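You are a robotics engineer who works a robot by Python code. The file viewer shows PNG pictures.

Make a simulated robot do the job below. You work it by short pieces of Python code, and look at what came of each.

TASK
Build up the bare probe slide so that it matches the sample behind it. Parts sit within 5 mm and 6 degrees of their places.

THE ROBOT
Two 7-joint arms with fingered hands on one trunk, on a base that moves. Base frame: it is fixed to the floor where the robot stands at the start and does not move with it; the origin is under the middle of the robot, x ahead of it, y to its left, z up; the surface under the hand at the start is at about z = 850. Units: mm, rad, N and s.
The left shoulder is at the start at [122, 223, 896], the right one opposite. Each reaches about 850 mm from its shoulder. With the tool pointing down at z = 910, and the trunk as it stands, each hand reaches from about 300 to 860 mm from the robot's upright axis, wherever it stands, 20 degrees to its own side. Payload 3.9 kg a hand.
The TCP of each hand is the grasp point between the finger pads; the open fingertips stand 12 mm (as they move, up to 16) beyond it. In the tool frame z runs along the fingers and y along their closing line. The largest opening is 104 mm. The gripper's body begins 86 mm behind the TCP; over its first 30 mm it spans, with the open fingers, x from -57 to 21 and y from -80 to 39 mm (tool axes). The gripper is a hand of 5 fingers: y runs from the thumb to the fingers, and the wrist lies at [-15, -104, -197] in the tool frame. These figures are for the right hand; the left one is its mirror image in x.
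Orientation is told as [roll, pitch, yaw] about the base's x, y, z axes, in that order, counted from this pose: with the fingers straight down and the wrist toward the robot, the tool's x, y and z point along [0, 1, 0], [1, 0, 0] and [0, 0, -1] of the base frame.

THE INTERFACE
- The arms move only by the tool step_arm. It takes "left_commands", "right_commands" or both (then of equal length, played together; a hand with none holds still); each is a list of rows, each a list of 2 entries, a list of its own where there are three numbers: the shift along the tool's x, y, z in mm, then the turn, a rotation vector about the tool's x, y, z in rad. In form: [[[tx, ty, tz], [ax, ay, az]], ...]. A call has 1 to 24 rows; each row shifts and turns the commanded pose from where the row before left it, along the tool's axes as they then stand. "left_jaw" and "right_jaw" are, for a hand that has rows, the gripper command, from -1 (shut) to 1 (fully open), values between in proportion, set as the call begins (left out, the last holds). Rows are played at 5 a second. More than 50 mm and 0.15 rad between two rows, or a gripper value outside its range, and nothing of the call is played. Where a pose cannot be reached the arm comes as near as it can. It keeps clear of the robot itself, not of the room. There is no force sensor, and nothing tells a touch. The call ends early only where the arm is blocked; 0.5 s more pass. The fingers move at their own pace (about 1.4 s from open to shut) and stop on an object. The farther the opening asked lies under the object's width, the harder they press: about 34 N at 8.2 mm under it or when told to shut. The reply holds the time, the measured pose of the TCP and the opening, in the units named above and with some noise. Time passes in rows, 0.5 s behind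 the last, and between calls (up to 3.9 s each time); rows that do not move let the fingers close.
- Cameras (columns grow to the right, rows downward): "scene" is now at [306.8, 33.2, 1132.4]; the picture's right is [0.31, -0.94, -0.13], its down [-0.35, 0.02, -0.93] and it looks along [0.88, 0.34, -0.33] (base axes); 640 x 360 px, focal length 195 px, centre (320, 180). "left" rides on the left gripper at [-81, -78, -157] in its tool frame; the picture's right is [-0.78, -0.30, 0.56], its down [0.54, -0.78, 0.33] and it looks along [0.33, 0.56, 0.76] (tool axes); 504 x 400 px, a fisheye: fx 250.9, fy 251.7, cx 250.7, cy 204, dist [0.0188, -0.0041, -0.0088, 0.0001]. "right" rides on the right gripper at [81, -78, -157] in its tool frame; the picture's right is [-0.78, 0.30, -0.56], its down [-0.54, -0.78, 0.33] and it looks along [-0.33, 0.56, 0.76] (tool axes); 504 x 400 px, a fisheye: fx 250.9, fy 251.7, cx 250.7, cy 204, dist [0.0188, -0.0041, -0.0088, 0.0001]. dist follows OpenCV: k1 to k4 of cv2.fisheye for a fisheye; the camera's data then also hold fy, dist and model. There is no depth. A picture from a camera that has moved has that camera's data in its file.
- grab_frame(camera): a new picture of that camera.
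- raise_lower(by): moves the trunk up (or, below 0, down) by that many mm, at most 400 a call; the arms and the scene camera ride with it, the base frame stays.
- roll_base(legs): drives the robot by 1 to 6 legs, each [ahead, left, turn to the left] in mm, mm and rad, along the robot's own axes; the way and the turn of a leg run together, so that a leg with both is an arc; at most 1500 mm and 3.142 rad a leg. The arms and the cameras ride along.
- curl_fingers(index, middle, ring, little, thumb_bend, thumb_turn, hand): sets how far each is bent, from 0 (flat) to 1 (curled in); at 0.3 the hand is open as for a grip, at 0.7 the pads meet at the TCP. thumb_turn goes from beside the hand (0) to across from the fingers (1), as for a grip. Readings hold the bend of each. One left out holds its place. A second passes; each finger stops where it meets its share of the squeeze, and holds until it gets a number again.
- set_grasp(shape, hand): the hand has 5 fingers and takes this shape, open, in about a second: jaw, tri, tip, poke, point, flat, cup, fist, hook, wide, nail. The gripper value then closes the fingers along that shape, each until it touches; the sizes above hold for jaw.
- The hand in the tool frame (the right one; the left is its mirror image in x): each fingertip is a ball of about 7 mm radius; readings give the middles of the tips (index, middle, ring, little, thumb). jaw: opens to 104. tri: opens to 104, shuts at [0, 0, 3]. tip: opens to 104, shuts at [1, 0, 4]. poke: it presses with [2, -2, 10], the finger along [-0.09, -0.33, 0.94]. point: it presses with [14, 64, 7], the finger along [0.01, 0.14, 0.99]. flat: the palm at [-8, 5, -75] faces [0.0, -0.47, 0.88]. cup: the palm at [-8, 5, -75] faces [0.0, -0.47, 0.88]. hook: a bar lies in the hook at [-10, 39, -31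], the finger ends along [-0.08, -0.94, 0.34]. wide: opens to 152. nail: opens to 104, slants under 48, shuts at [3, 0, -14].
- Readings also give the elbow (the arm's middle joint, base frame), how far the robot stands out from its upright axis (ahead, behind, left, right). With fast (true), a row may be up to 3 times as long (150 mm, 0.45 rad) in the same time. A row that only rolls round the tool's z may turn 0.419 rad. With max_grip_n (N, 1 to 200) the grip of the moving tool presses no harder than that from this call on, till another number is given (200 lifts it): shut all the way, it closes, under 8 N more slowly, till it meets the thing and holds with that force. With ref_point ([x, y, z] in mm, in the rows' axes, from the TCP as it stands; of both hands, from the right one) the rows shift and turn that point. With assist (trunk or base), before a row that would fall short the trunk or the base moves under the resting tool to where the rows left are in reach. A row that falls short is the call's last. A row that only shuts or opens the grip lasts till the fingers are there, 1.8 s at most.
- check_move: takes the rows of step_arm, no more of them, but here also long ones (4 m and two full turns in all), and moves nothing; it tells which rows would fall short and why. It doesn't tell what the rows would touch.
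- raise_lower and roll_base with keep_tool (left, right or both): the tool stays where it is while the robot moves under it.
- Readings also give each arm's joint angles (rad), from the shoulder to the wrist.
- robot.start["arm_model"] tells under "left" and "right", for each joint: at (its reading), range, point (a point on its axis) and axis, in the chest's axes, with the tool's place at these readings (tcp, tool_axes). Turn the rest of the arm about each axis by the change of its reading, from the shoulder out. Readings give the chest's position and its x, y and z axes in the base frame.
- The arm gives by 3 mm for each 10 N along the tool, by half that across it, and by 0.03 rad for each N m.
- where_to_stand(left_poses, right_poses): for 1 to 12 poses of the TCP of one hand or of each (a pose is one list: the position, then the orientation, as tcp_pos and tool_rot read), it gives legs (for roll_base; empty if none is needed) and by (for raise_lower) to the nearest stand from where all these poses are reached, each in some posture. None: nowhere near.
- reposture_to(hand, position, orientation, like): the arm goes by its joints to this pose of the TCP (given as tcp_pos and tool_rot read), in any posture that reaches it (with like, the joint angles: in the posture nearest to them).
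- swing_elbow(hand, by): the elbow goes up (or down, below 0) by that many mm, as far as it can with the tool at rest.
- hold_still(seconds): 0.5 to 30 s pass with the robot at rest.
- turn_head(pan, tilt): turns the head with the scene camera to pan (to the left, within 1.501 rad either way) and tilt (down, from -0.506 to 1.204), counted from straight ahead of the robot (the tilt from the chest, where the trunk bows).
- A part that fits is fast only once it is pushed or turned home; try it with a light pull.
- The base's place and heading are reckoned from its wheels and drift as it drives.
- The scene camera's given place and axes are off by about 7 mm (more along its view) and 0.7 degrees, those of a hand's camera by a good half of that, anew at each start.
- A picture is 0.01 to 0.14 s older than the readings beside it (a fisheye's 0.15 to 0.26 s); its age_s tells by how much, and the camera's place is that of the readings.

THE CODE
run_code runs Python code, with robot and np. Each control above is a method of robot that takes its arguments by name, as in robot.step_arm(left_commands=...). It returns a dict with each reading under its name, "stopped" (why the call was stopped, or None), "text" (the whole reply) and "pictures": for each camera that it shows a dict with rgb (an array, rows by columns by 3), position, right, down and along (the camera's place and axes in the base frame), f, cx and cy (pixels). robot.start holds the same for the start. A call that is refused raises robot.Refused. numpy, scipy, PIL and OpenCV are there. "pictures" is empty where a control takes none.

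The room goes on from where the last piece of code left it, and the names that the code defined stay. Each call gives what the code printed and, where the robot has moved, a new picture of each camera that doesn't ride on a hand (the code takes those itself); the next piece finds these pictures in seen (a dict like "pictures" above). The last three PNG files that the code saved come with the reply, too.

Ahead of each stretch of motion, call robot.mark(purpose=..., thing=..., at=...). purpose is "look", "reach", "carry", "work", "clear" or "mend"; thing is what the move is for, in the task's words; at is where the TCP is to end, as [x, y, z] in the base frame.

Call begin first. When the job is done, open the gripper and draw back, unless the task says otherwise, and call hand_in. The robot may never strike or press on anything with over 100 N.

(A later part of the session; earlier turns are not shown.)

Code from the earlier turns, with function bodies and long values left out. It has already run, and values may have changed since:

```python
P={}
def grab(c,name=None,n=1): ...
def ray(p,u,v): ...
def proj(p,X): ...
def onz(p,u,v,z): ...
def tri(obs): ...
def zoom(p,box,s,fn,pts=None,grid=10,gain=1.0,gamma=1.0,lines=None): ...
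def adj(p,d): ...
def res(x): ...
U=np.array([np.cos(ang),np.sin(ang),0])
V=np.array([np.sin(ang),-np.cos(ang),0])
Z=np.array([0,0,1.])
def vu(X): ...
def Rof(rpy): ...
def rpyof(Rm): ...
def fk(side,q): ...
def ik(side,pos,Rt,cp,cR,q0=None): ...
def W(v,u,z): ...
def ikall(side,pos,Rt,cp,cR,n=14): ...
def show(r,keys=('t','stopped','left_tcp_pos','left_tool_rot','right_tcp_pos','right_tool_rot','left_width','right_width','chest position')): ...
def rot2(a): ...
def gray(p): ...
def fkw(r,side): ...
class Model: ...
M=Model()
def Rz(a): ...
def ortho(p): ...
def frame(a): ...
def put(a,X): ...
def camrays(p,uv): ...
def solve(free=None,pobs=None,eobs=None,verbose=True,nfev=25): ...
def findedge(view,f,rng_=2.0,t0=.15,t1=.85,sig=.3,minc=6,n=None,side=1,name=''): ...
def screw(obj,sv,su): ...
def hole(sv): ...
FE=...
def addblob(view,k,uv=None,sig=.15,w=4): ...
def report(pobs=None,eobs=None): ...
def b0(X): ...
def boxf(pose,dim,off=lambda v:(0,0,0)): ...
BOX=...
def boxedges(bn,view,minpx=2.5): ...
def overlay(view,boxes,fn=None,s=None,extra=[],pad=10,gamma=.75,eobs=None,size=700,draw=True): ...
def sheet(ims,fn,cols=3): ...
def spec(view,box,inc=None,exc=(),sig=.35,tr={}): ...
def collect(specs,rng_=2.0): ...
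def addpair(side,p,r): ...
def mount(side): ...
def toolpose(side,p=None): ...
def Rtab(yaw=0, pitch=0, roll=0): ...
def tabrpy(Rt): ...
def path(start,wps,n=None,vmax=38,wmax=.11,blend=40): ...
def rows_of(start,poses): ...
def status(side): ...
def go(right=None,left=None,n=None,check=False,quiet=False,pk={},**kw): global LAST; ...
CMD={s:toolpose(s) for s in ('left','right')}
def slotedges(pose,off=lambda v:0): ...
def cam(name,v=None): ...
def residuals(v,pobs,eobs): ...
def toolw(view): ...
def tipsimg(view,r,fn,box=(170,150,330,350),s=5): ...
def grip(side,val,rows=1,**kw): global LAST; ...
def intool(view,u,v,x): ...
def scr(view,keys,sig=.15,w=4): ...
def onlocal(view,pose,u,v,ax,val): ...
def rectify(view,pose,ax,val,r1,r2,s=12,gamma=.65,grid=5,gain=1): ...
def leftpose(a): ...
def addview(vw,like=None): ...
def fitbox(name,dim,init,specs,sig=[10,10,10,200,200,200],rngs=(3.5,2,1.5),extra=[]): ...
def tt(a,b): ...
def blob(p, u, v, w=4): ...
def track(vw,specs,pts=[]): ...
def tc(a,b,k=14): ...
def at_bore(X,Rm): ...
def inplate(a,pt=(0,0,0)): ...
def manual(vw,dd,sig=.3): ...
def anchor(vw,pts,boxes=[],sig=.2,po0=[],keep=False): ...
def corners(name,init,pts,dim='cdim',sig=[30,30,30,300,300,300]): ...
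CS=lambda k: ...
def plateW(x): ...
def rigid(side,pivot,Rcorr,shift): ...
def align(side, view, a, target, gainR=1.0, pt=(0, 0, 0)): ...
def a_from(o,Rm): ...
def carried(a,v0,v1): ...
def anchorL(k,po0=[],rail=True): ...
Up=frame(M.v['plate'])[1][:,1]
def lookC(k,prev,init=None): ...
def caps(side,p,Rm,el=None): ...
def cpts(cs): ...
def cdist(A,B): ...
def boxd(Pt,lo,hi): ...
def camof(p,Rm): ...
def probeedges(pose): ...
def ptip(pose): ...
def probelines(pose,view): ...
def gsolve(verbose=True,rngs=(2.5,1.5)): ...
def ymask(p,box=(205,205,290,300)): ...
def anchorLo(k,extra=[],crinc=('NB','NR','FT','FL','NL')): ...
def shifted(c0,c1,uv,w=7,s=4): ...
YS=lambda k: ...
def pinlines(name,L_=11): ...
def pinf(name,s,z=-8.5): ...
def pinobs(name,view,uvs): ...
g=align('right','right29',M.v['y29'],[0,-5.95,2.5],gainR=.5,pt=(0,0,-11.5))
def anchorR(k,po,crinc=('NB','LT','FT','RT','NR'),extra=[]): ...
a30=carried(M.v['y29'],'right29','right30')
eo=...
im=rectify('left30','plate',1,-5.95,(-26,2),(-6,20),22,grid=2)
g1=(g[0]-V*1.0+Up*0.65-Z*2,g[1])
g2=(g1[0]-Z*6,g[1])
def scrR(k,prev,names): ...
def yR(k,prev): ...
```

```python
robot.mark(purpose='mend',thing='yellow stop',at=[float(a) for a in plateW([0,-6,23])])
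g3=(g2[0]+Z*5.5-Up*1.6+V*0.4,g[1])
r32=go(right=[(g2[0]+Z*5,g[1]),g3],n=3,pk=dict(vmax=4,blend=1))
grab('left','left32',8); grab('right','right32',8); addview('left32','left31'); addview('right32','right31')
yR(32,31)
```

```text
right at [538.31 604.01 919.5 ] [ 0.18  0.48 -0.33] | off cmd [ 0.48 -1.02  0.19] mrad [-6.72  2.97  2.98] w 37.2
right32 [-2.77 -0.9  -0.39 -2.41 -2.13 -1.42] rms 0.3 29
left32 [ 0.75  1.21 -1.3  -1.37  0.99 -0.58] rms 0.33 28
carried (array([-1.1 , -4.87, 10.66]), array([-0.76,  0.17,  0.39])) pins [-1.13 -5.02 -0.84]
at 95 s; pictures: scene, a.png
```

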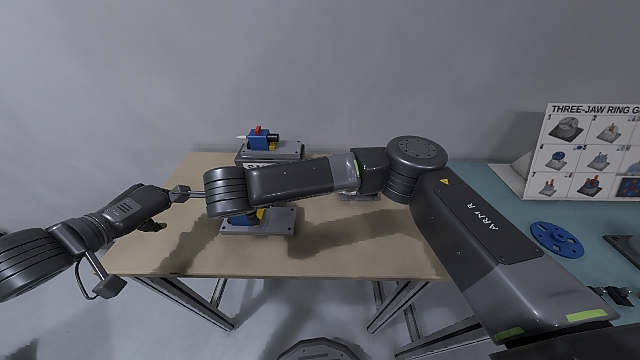

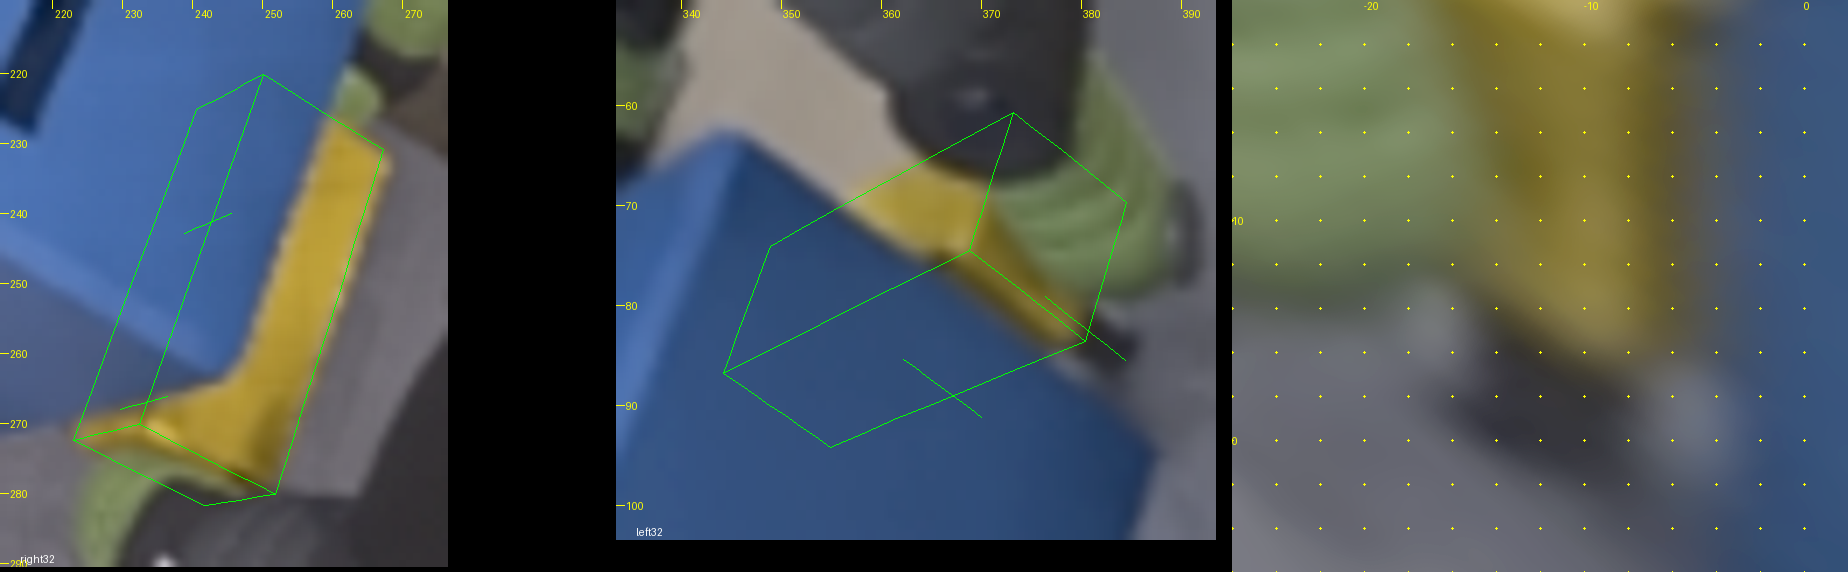

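```python
robot.mark(purpose='work',thing='yellow stop',at=[float(a) for a in plateW([0,-6,9])])
g4=(g3[0]+V*0.9-Up*0.2-Z*0.5,g[1]); g5=(g4[0]-Z*6.5,g[1])
r33=go(right=[g4,g5],n=4,pk=dict(vmax=3,blend=1))
grab('left','left33',8); grab('right','right33',8); addview('left33','left32'); addview('right33','right31')
yR(33,32)
```

```text
right at [538.8  605.11 913.3 ] [ 0.26  0.39 -0.31] | off cmd [0.08 0.28 0.99] mrad [-5.22  1.37  3.37] w 37.4
right33 [-0.1  -0.8  -0.08 -2.65  0.1  -1.55] rms 0.27 29
left33 [ 0.49  1.01 -1.44 -0.81  0.92 -0.41] rms 0.32 28
carried (array([ 0.39, -6.36,  5.89]), array([-0.78,  0.02,  0.37])) pins [ 0.39 -6.52 -5.61]
at 96 s; pictures: scene, a.png
```

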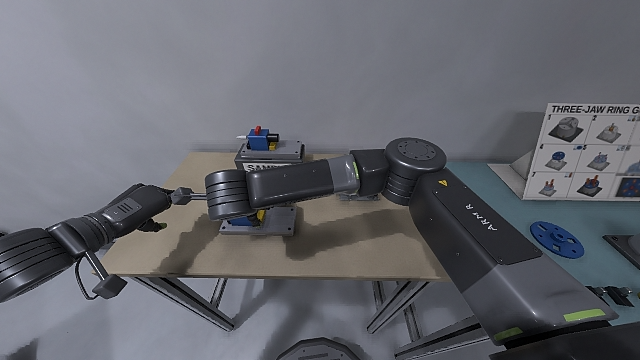

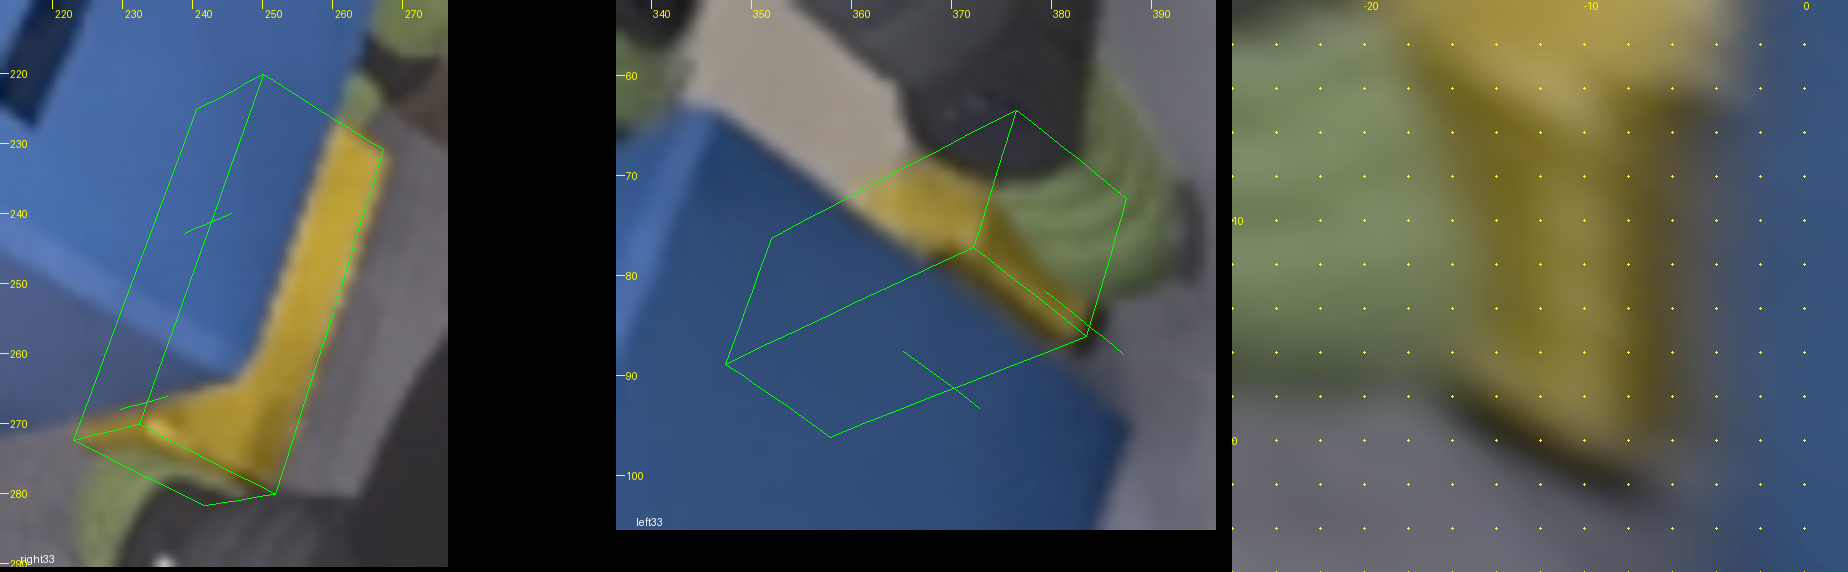

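```python
g6=(g5[0]-Z*7.5,g[1])
r34=go(right=[g6],n=4,pk=dict(vmax=3,blend=1))
grab('left','left34',8); grab('right','right34',8); addview('left34','left33'); addview('right34','right33')
yR(34,33)
zoom(P['left34'],(340,40,410,110),10,'b.png',gamma=.7)
```

```text
right at [539.11 604.36 912.06] [ 0.56  0.04 -0.46] | off cmd [ 0.38 -0.47  7.25] mrad [-0.06 -4.76  0.6 ] w 37.5
right34 [-1.22 -0.83 -0.01 -1.64 -1.19 -2.98] rms 0.3 29
left34 [-0.01 -0.18 -1.51  0.2   0.16 -0.63] rms 0.34 28
carried (array([ 0.6 , -5.93,  3.93]), array([-0.45, -0.31,  0.33])) pins [ 0.67 -6.02 -7.57]
at 97 s; pictures: scene, a.png, b.png
```

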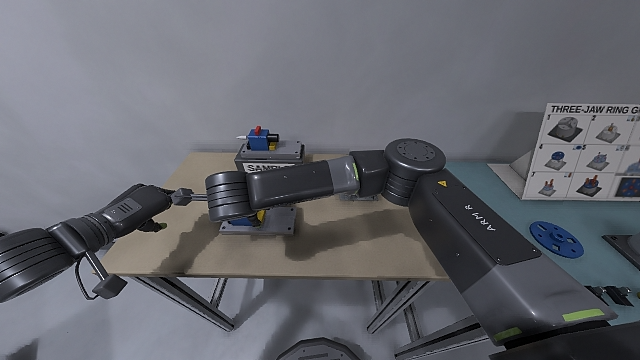

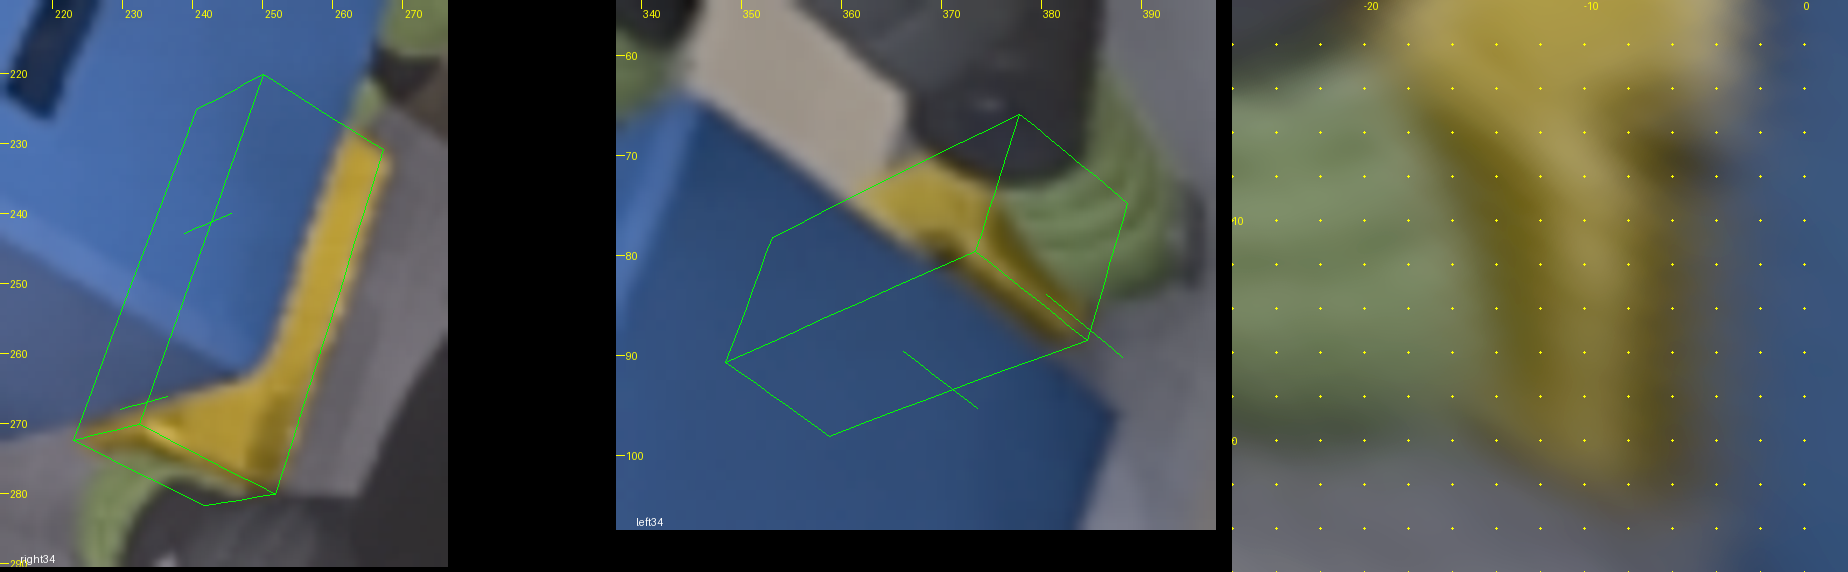

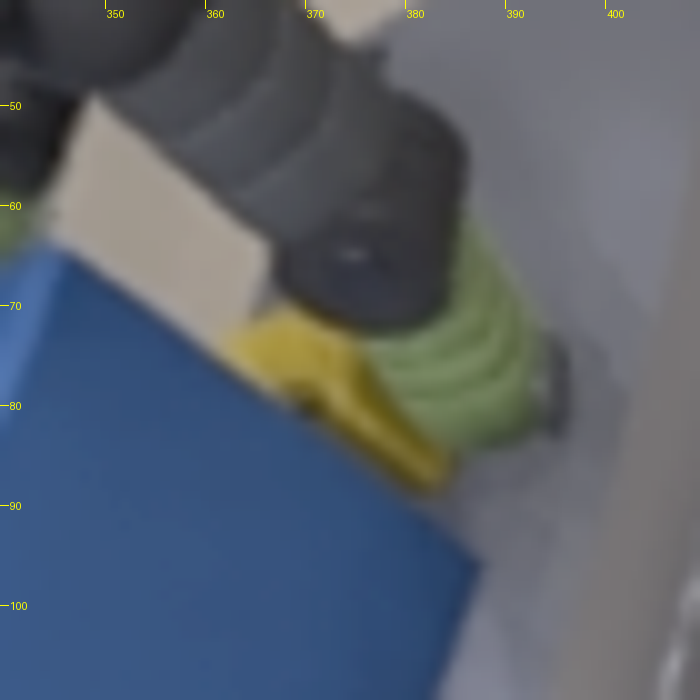

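```python
op,Rp=frame(M.v['plate'])
for k,a,b in ((30,(378.3,70),(233,283)),(34,(387.3,77.7),(233,283))):
    X,e=tri([(cam('left%d'%k),*a),(cam('right%d'%k),*b)]); print(k,Rp.T@(X-op),e)
p,Rt=toolw('right34'); print((np.array(r34['right_fingertips'])@Rt.T+p-op)@Rp)
sheet([rectify('left%d'%k,'plate',0,-29,(-25,15),(-8,32),14,grid=2,gamma=.6) for k in (30,33,34)],'a.png')
```

```text
30 [-25.6   -6.66  19.09] [0.64 0.64]
34 [-26.08  -6.18   7.74] [0.02 0.02]
[[ 26.02  -6.65  10.88]
 [ -1.98 -16.28  72.8 ]
 [ -4.82 -32.52  78.27]
 [ -5.14 -43.67  84.28]
 [-25.97  -5.06  11.39]]
at 97 s; pictures: a.png
```

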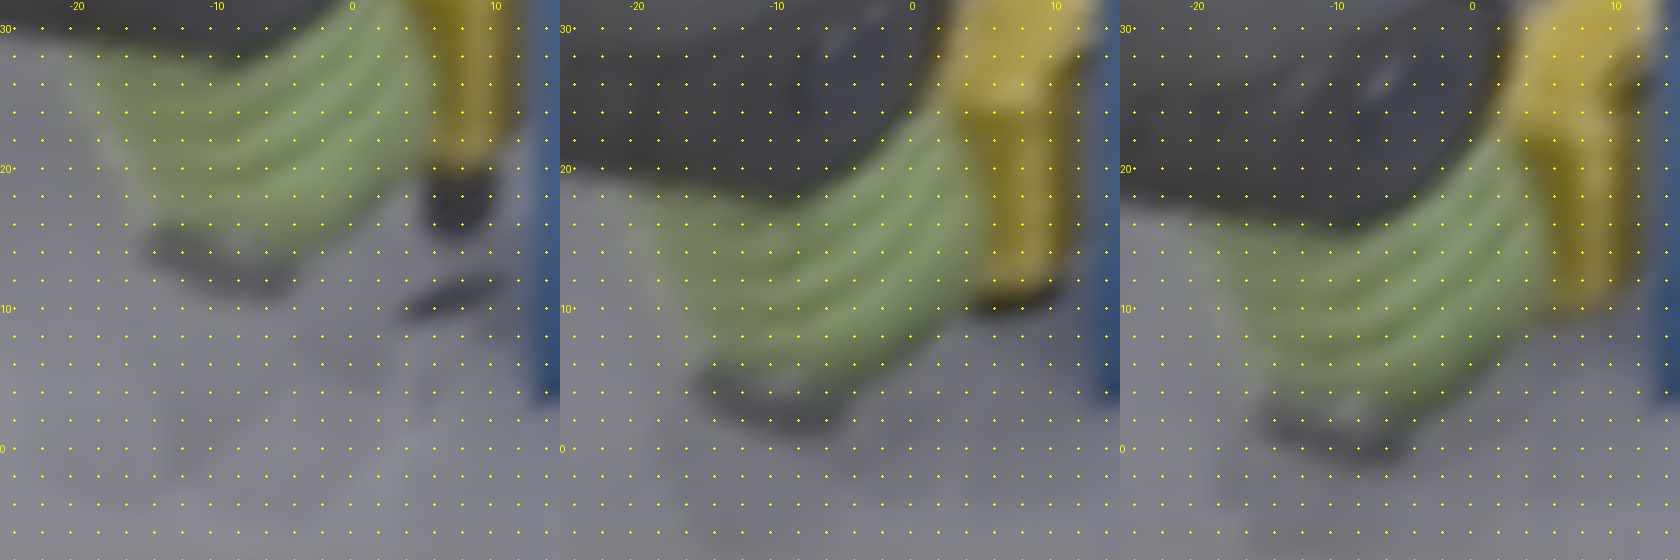

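```python
g7=(g6[0]+Z*5.5,g[1])
r=go(right=[g7],n=3,right_jaw=0.15,pk=dict(vmax=4,blend=1)); print(r['right_fingertips'])
g8=(g7[0]+Z*25,g[1])
r35=go(right=[g8],n=3); print(r35['right_fingertips'])
grab('left','left35',8); grab('right','right35',8); addview('left35','left34'); addview('right35','right33')
anchorR(35,scrR(35,34,['pFL','pNL','pNR'])); anchorLo(35,crinc=('NB','FT','FL','NL'))
M.add('yp',[538.9,606.3,897.7,0,0,0],[2,2,5,20,30,30]); BOX['yp']=boxf('yp','ydim')
sheet([overlay('right35',['yp'],eobs=[],size=700,pad=20),overlay('left35',['yp'],eobs=[],size=700,pad=14)],'a.png')
```

```text
right at [535.71 604.1  913.8 ] [ 0.27  0.24 -0.28] | off cmd [-3.01 -0.73  3.49] mrad [-5.15 -1.36  3.77] w 59.3
[[0.5, 36.4, 3.2], [-9.7, -4.5, -53.0], [-24.5, -4.7, -62.0], [-37.0, -6.4, -68.6], [-0.2, -39.2, 3.7]]
right at [538.34 605.56 935.59] [ 0.27  0.4  -0.35] | off cmd [-0.39  0.72  0.28] mrad [-5.16  1.45  2.69] w 57.1
[[0.5, 36.4, 3.2], [-9.1, -4.0, -47.9], [-24.9, -6.9, -55.1], [-36.5, -8.0, -62.1], [-0.5, -37.2, 2.6]]
right35 [-0.84 -0.32  1.18 -4.36  3.19 -2.2 ] rms 1.78 29
left35 [ 0.56  0.75 -2.07 -0.71  0.69 -0.37] rms 0.34 27
at 100 s; pictures: scene, a.png
```

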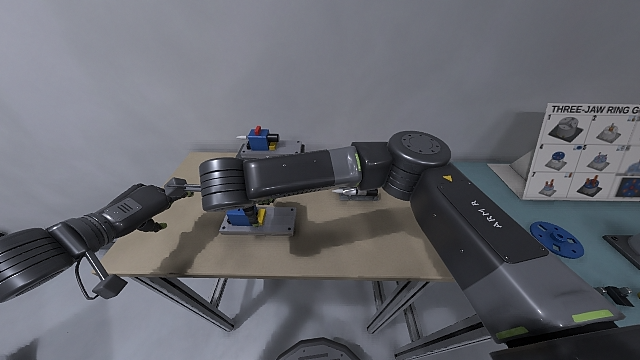

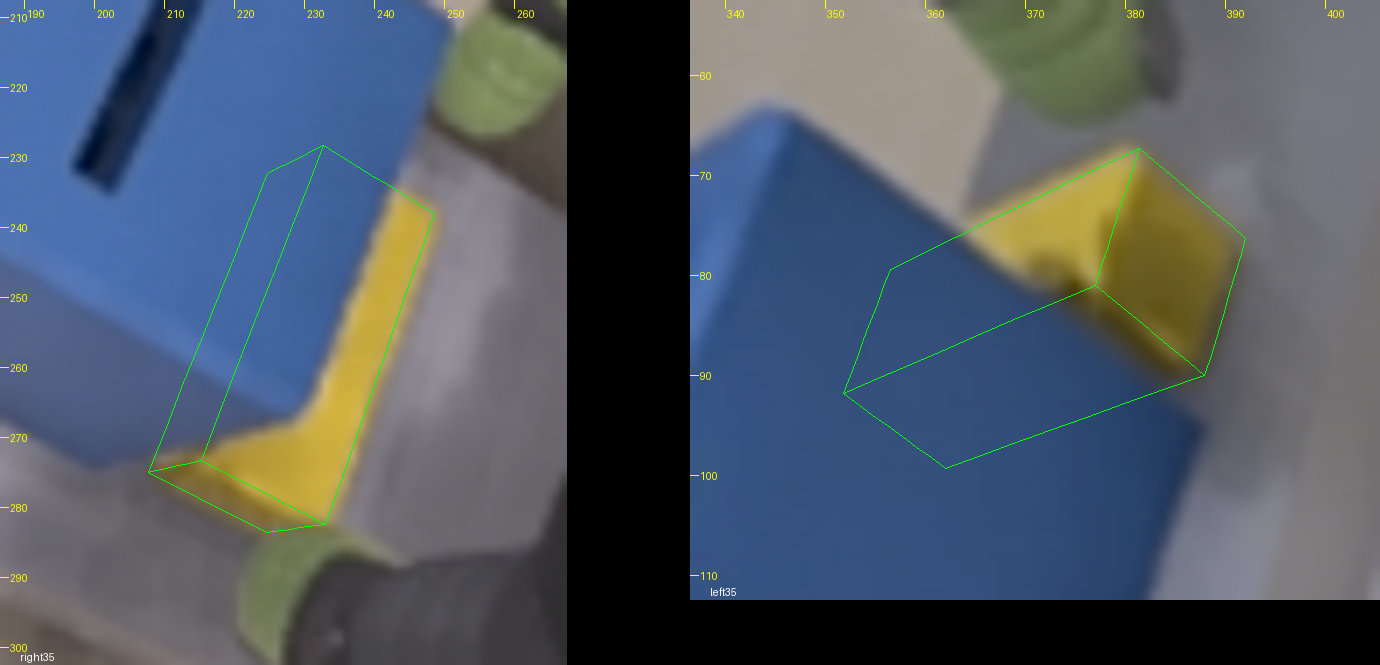

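```python
anchorR(35,scrR(35,34,['pFL','pNL']))
eo=fitbox('yp','ydim',M.v['yp'],[('left35',('RT','NR','NB','NT'),{'RT':(.05,.5)}),('right35',('RT','NB','FT'),{'FT':(.03,.25),'NB':(.5,.95)})],sig=[2,2,5,20,20,20],rngs=(2,1.5))
print(inplate(M.v['yp']),M.sd['yp'],M.v['sloc'])
sheet([overlay('right35',['yp'],eobs=eo,size=600,pad=14),overlay('left35',['yp'],eobs=eo,size=600,pad=10),rectify('left35','plate',0,-21.5,(-20,20),(-6,24),14,grid=2),rectify('right7','samp',0,-21.5,(-20,20),(-6,24),14,grid=2),rectify('left8','samp',0,-21.5,(-20,20),(-6,24),14,grid=2),rectify('left17','samp',0,-21.5,(-20,20),(-6,24),14,grid=2)],'a.png')
```

```text
right35 [-0.38  0.19  1.82 -1.85 -0.24 -1.34] rms 0.24 27
(array([-0.16, -6.03,  0.64]), array([-0.25, -1.04, -0.24])) [ 0.27  0.36  0.44 12.29 18.22 14.91] [34.48 -4.92  0.52  1.17]
at 100 s; pictures: a.png
```

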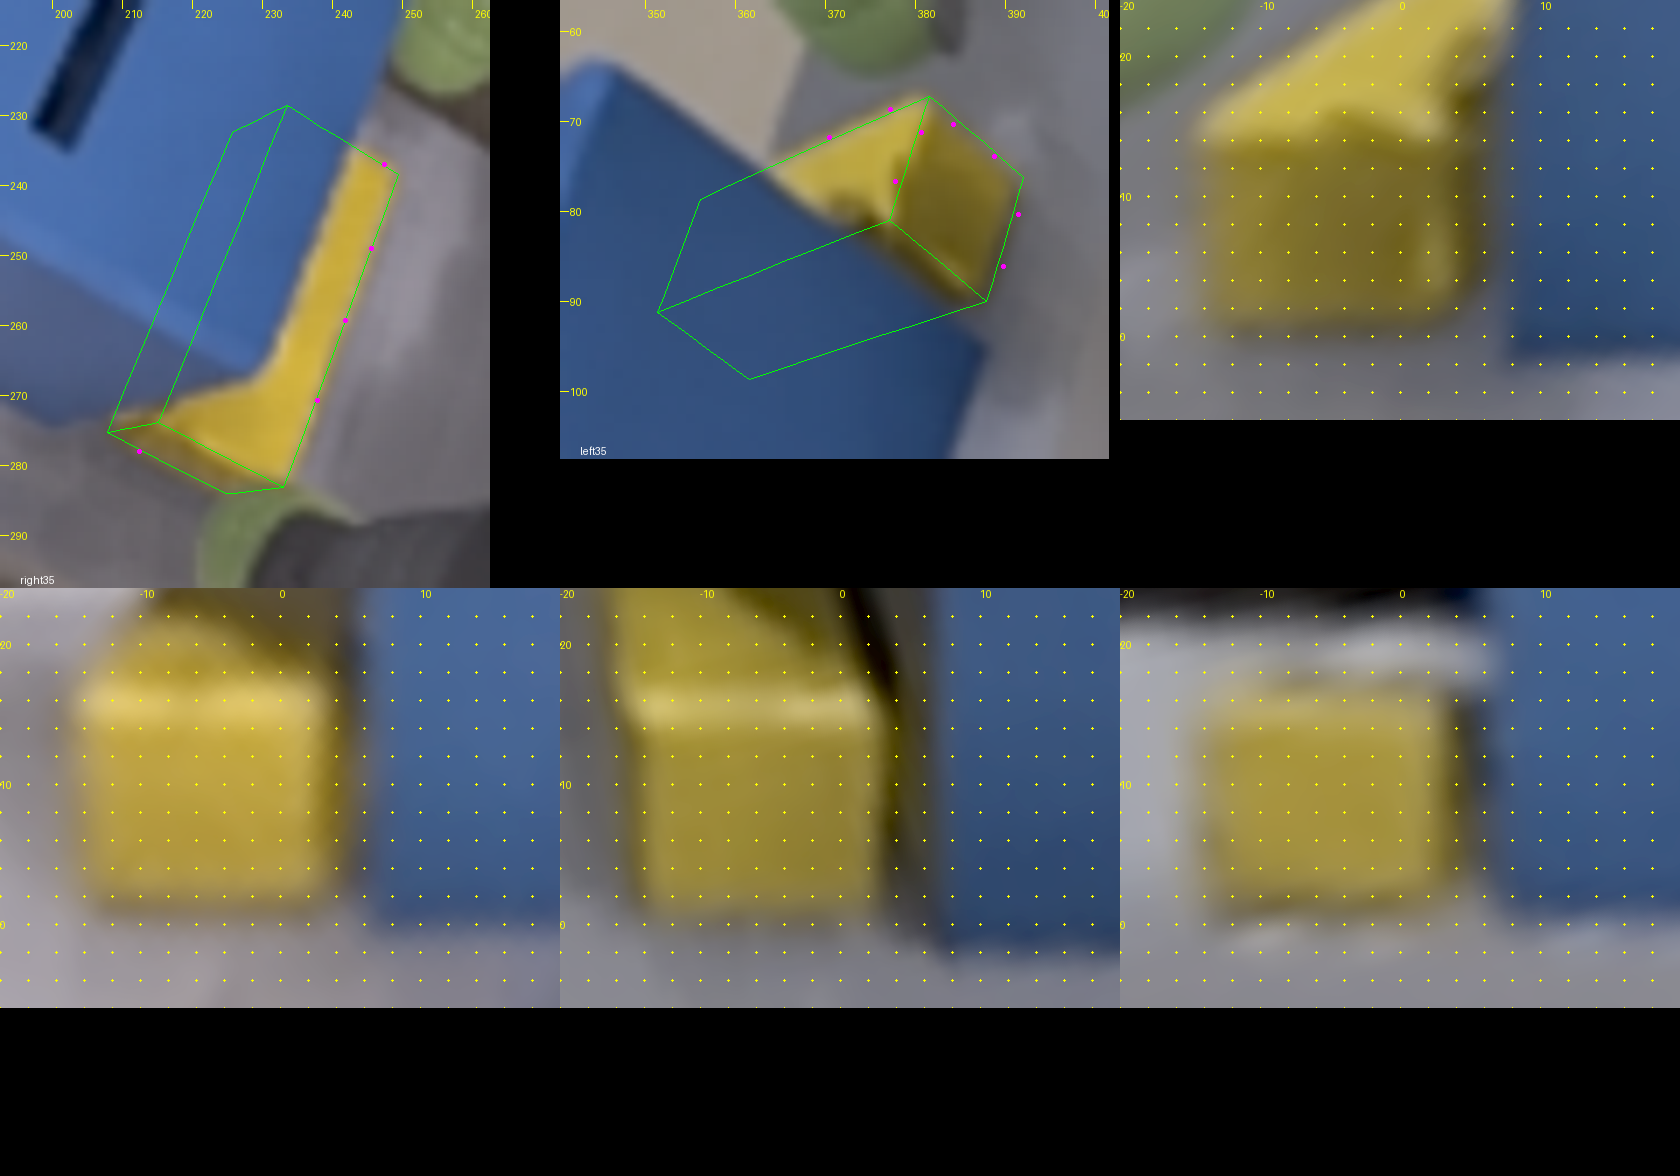

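```python
rows=rows_of(CMD['right'],[(g8[0]-Z*z+Up*0.5,g[1]) for z in (1,2,4,7,10,12.5,14)])
LAST=robot.step_arm(right_commands=rows,right_jaw=-0.78); CMD['right']=(g8[0]-Z*14+Up*.5,g[1]); status('right'); print(LAST['right_fingertips'],LAST['stopped'])
grab('left','left36',6); grab('right','right36',4); addview('left36','left35'); addview('right36','right35')
anchorLo(36,crinc=('NB','FT','FL','NL'))
sheet([zoom(P['left36'],(335,35,410,110),9,None,gamma=.7),rectify('left35','plate',0,-21.5,(-20,20),(-6,24),14,grid=2),rectify('left36','plate',0,-21.5,(-20,20),(-6,24),14,grid=2)],'a.png')
```

```text
right at [538.   607.33 926.18] [ 0.74  0.21 -0.42] | off cmd [-0.72  1.99  4.87] mrad [ 3.08 -1.88  1.38] w 11.0
[[0.9, 8.3, 2.3], [-8.7, -3.0, -47.8], [-24.9, -6.5, -57.2], [-36.5, -8.0, -62.1], [0.0, -9.3, 1.9]] None
left36 [ 0.56  1.1  -1.37 -1.36  0.58 -0.28] rms 0.34 28
at 101 s; pictures: scene
```

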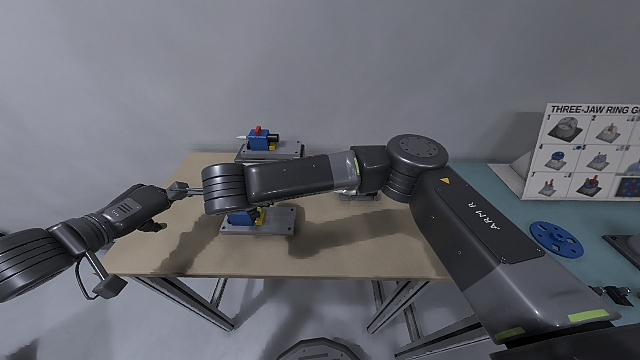

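View /workdir/runs/start0/a.png

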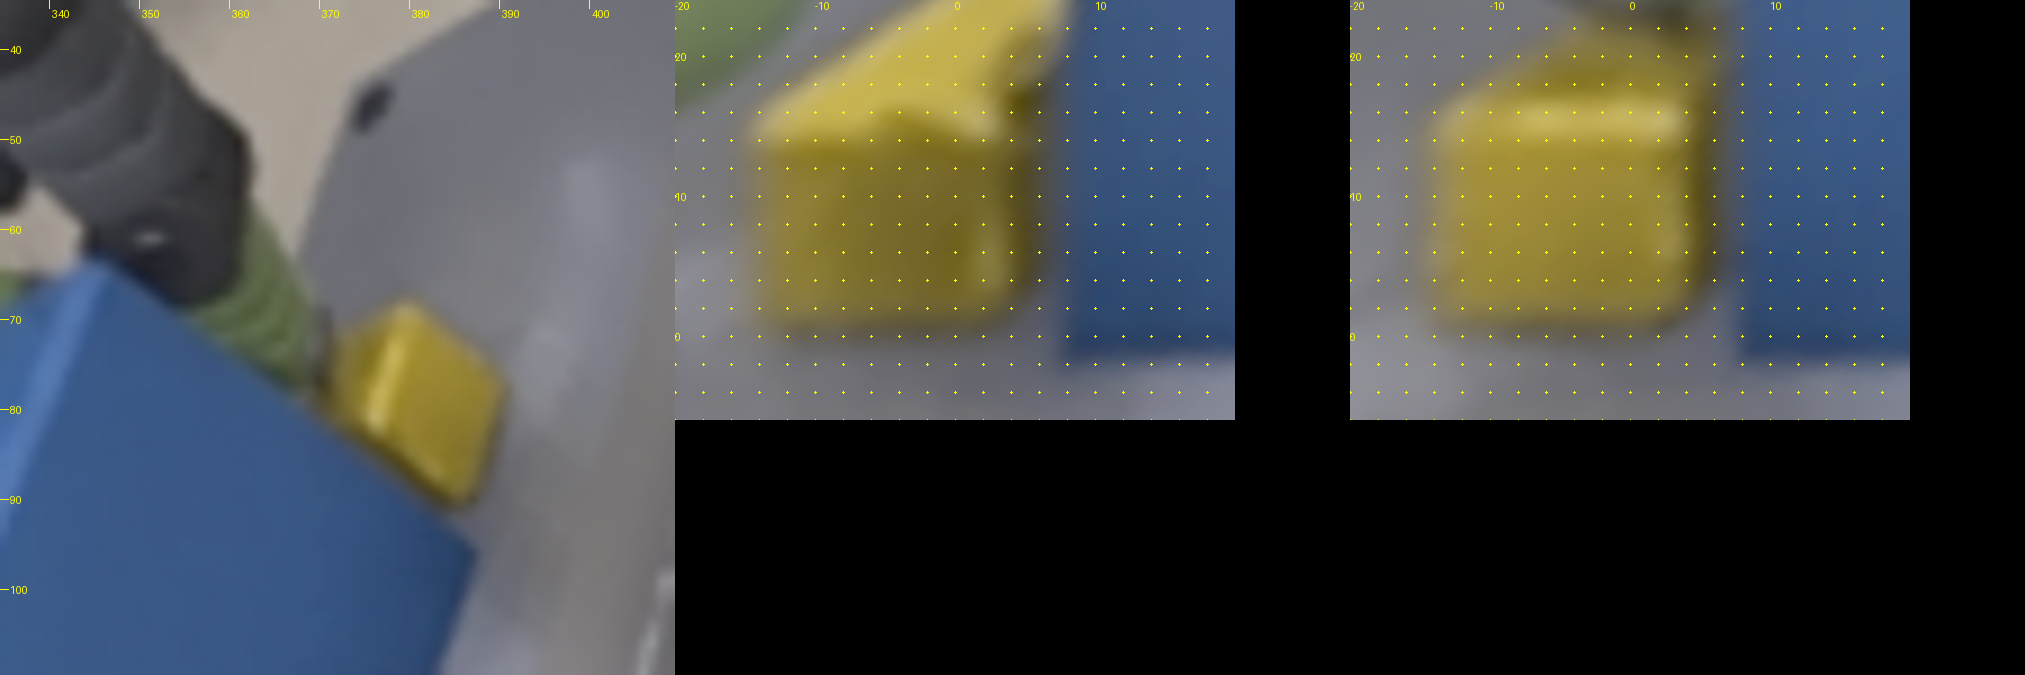

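```python
print(M.v['probe'],M.v['qdim'],M.v['rack'],M.v['kdim'],M.v['red'])
sheet([zoom(P['right25'],(130,270,330,400),6,None,gamma=.6),zoom(P['left8'],(325,205,430,290),8,None,gamma=.6)],'b.png',cols=1)
sheet([rectify('right4','probe',1,-30,(-35,45),(-30,30),9,gamma=.55),rectify('scene0','probe',0,-14,(-50,70),(-30,25),7,gamma=.55)],'c.png',cols=1)
```

```text
[638.17 308.12 903.53   0.83  12.27  -0.  ] [ 13.2   34.98  10.14 102.64   5.8 ] [697.37 326.15 877.73  -2.32] [ 48.   120.11  33.  ] [698.44 295.98 911.86  -5.18]
at 101 s; pictures: b.png, c.png
```

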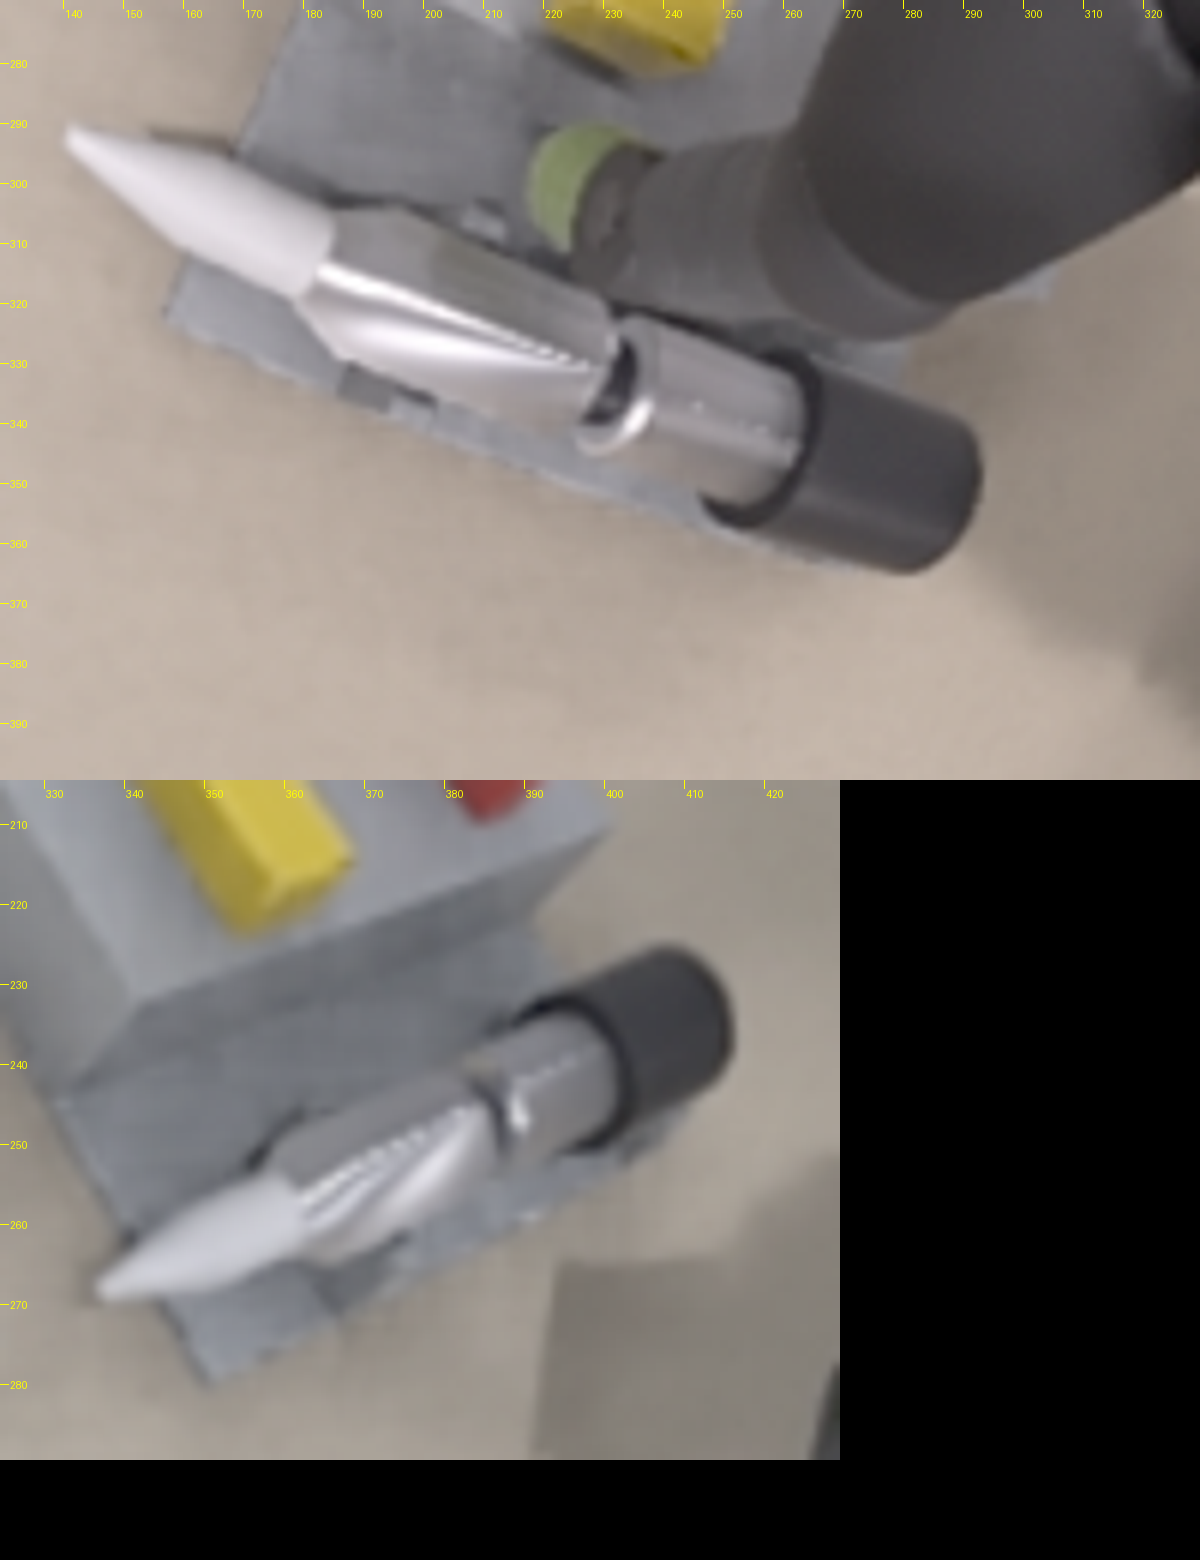

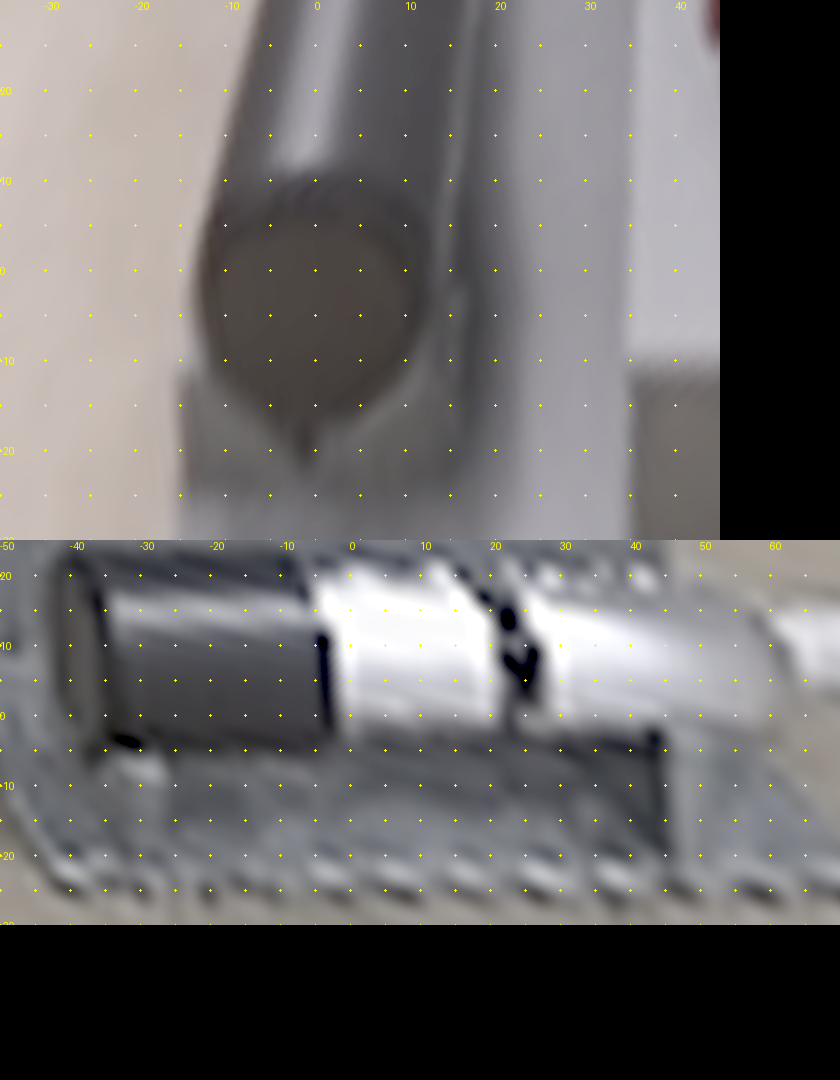

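```python
Rq=Rtab(0,-15); qc=put(M.v['probe'],[0,15,0]); qg=qc-Rq[:,2]*4.5
print(vu(qc),vu(qg))
robot.mark(purpose='reach',thing='probe',at=[float(a) for a in qg])
pc=CMD['right'][0]
wr=[(pc+Z*28-Up*6,CMD['right'][1]),(W(560,540,975),Rtab(0,-4)),(qg-Rq[:,2]*62+U*20,Rq),(qg-Rq[:,2]*52,Rq)]
go(right=wr,check=True,n=12)
```

```text
[638.16 323.12 903.71] [636.99 323.12 908.06]
12 rows every row is in reach
right fingertips at the last pose, as now bent (base frame): [[706.0, 75.0, 959.0], [680.0, 74.0, 1004.0], [669.0, 61.0, 1012.0], [663.0, 52.0, 1016.0], [690.0, 80.0, 954.0]]
at 101 s; pictures: scene
```

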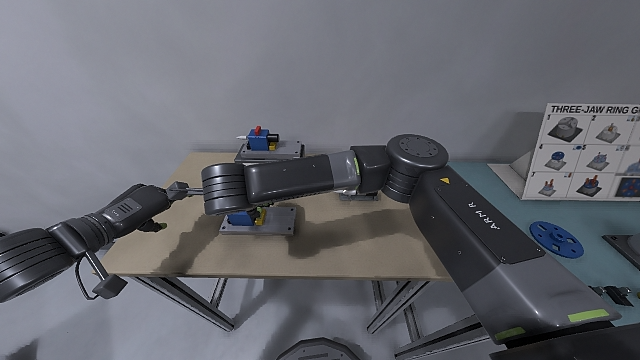

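```python
robot.mark(purpose='clear',thing='yellow stop',at=[float(a) for a in W(545,575,965)])
go(right=[(pc+Z*24-Up*5,CMD['right'][1]),(W(545,575,965),Rtab(0,-2))],n=4,quiet=True)
robot.mark(purpose='reach',thing='probe',at=[float(a) for a in qg])
LAST=robot.set_grasp(shape='tri',hand='right')
r37=go(right=[(qg-Rq[:,2]*62+U*30,Rq),(qg-Rq[:,2]*32,Rq)],n=11,right_jaw=-0.35); print(r37['right_fingertips'])
grab('right','right37',8); grab('left','left37',6); addview('right37'); addview('left37','left36')
zoom(P['right37'],(110,170,330,340),6,'a.png',gamma=.7); zoom(P['left37'],(310,0,420,110),8,'b.png',gamma=.7)
```

```text
right at [629.38 324.4  938.74] [  0.04 -14.88   0.28] | off cmd [ 0.67  1.28 -0.23] mrad [0.73 2.16 5.17] w 35.3
[[7.8, 23.7, 4.3], [-9.3, 23.8, 3.7], [-24.5, -7.3, -55.1], [-35.7, -8.3, -60.4], [0.2, -23.5, 2.5]]
at 107 s; pictures: scene, a.png, b.png
```

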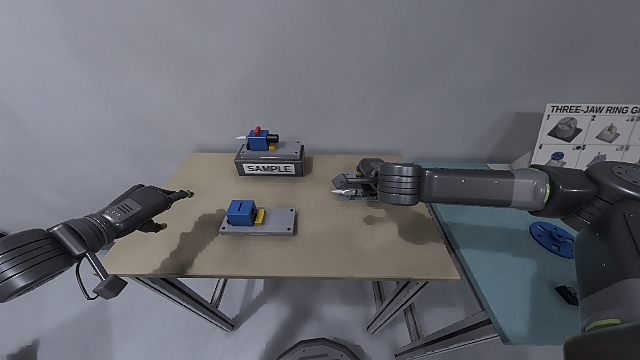

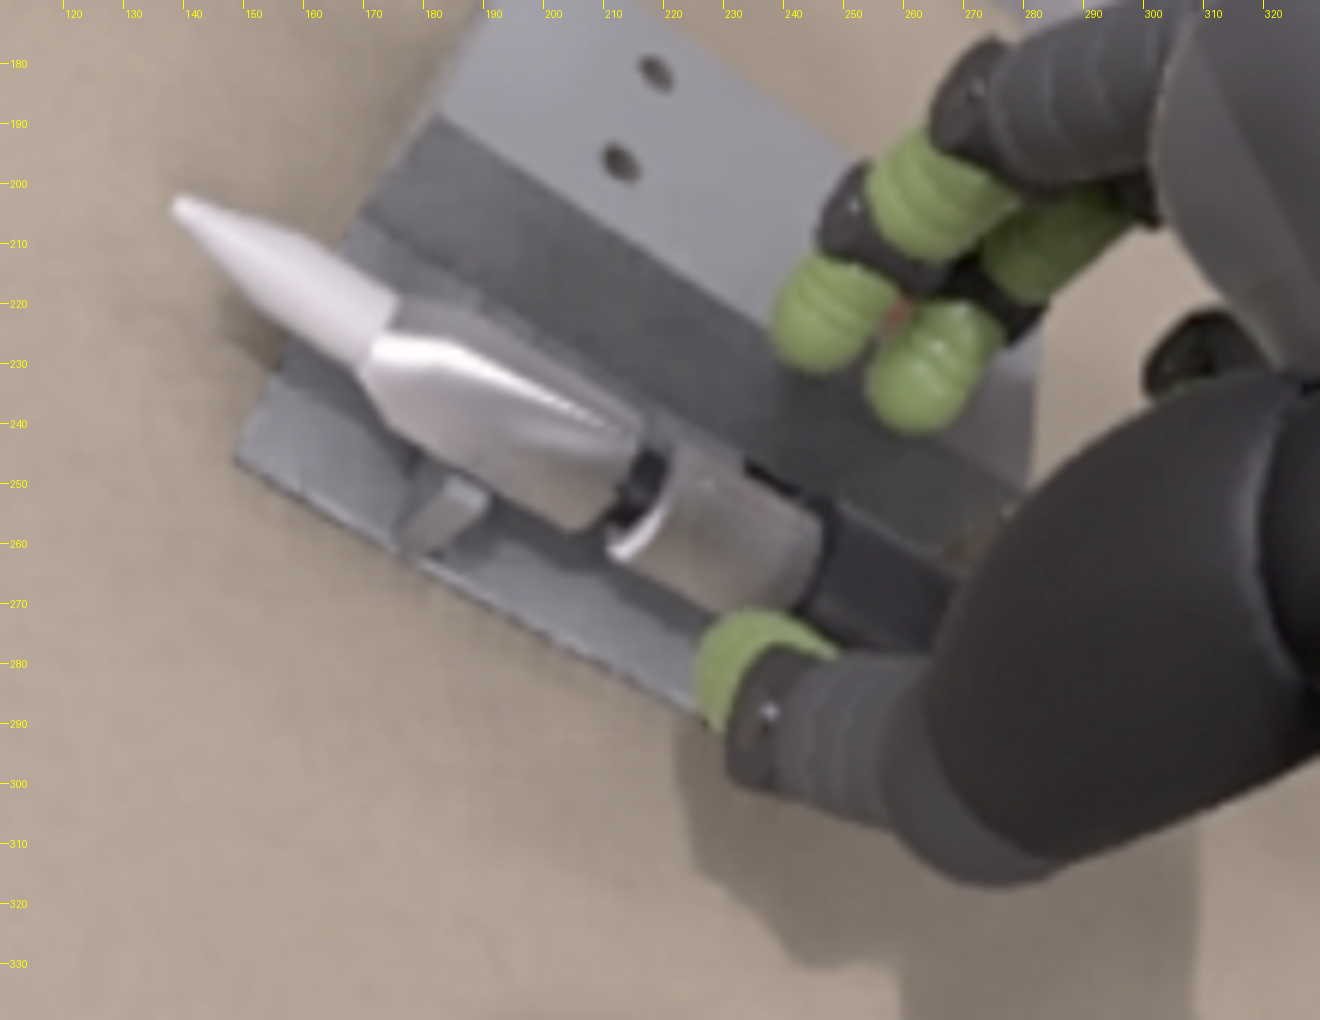

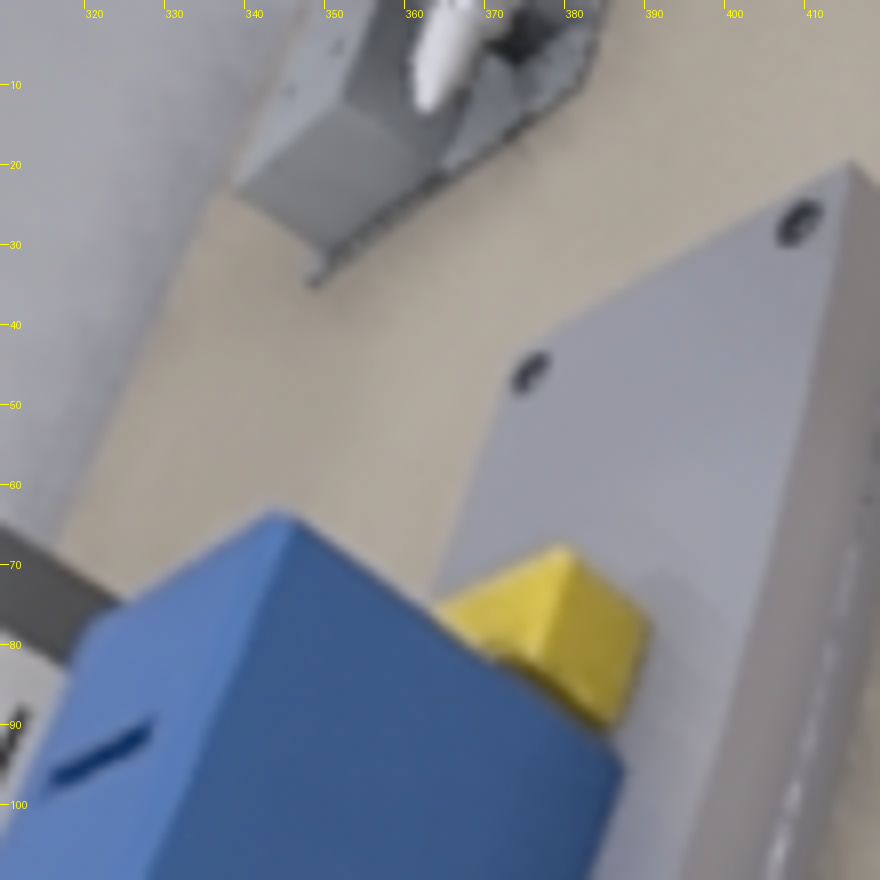

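```python
FE['kN']=lambda v:put(v['yel'],[-12,0,0]); FE['kF']=lambda v:put(v['yel'],[12,0,0])
po=manual('right37',dict(tip=(139.3,203.7)),.5)+manual('right37',dict(kN=blob(P['right37'],212.8,196.6,5)[:2],kF=blob(P['right37'],218.8,181.6,5)[:2]),.4)
anchor('right37',[],[('probe',('b2+','b2-','st+','st-','b1-'),{}),('rack',('NT','LT'),{'NT':(.55,.97)}),('cr',('RT','FR','NR'),{}),('plate',('FT','RT'),{'FT':(.02,.35)})],po0=po)
p,Rt=toolw('right37'); print('grasp point in tool',Rt.T@(qc-p),'axis in tool',Rt.T@frame(M.v['probe'])[1][:,1])
im=overlay('right37',['rack','cr','plate'],extra=probelines('probe','right37'),size=1300); im.save('a.png')
tipsimg('right37',r37,'b.png',box=(200,170,310,320),s=5)
```

```text
right37 [ 1.    1.82 -0.85 -2.01  1.06  0.13] rms 0.26 21
grasp point in tool [ 0.5   1.39 36.73] axis in tool [ 1.    0.01 -0.01]
at 107 s; pictures: a.png, b.png
```

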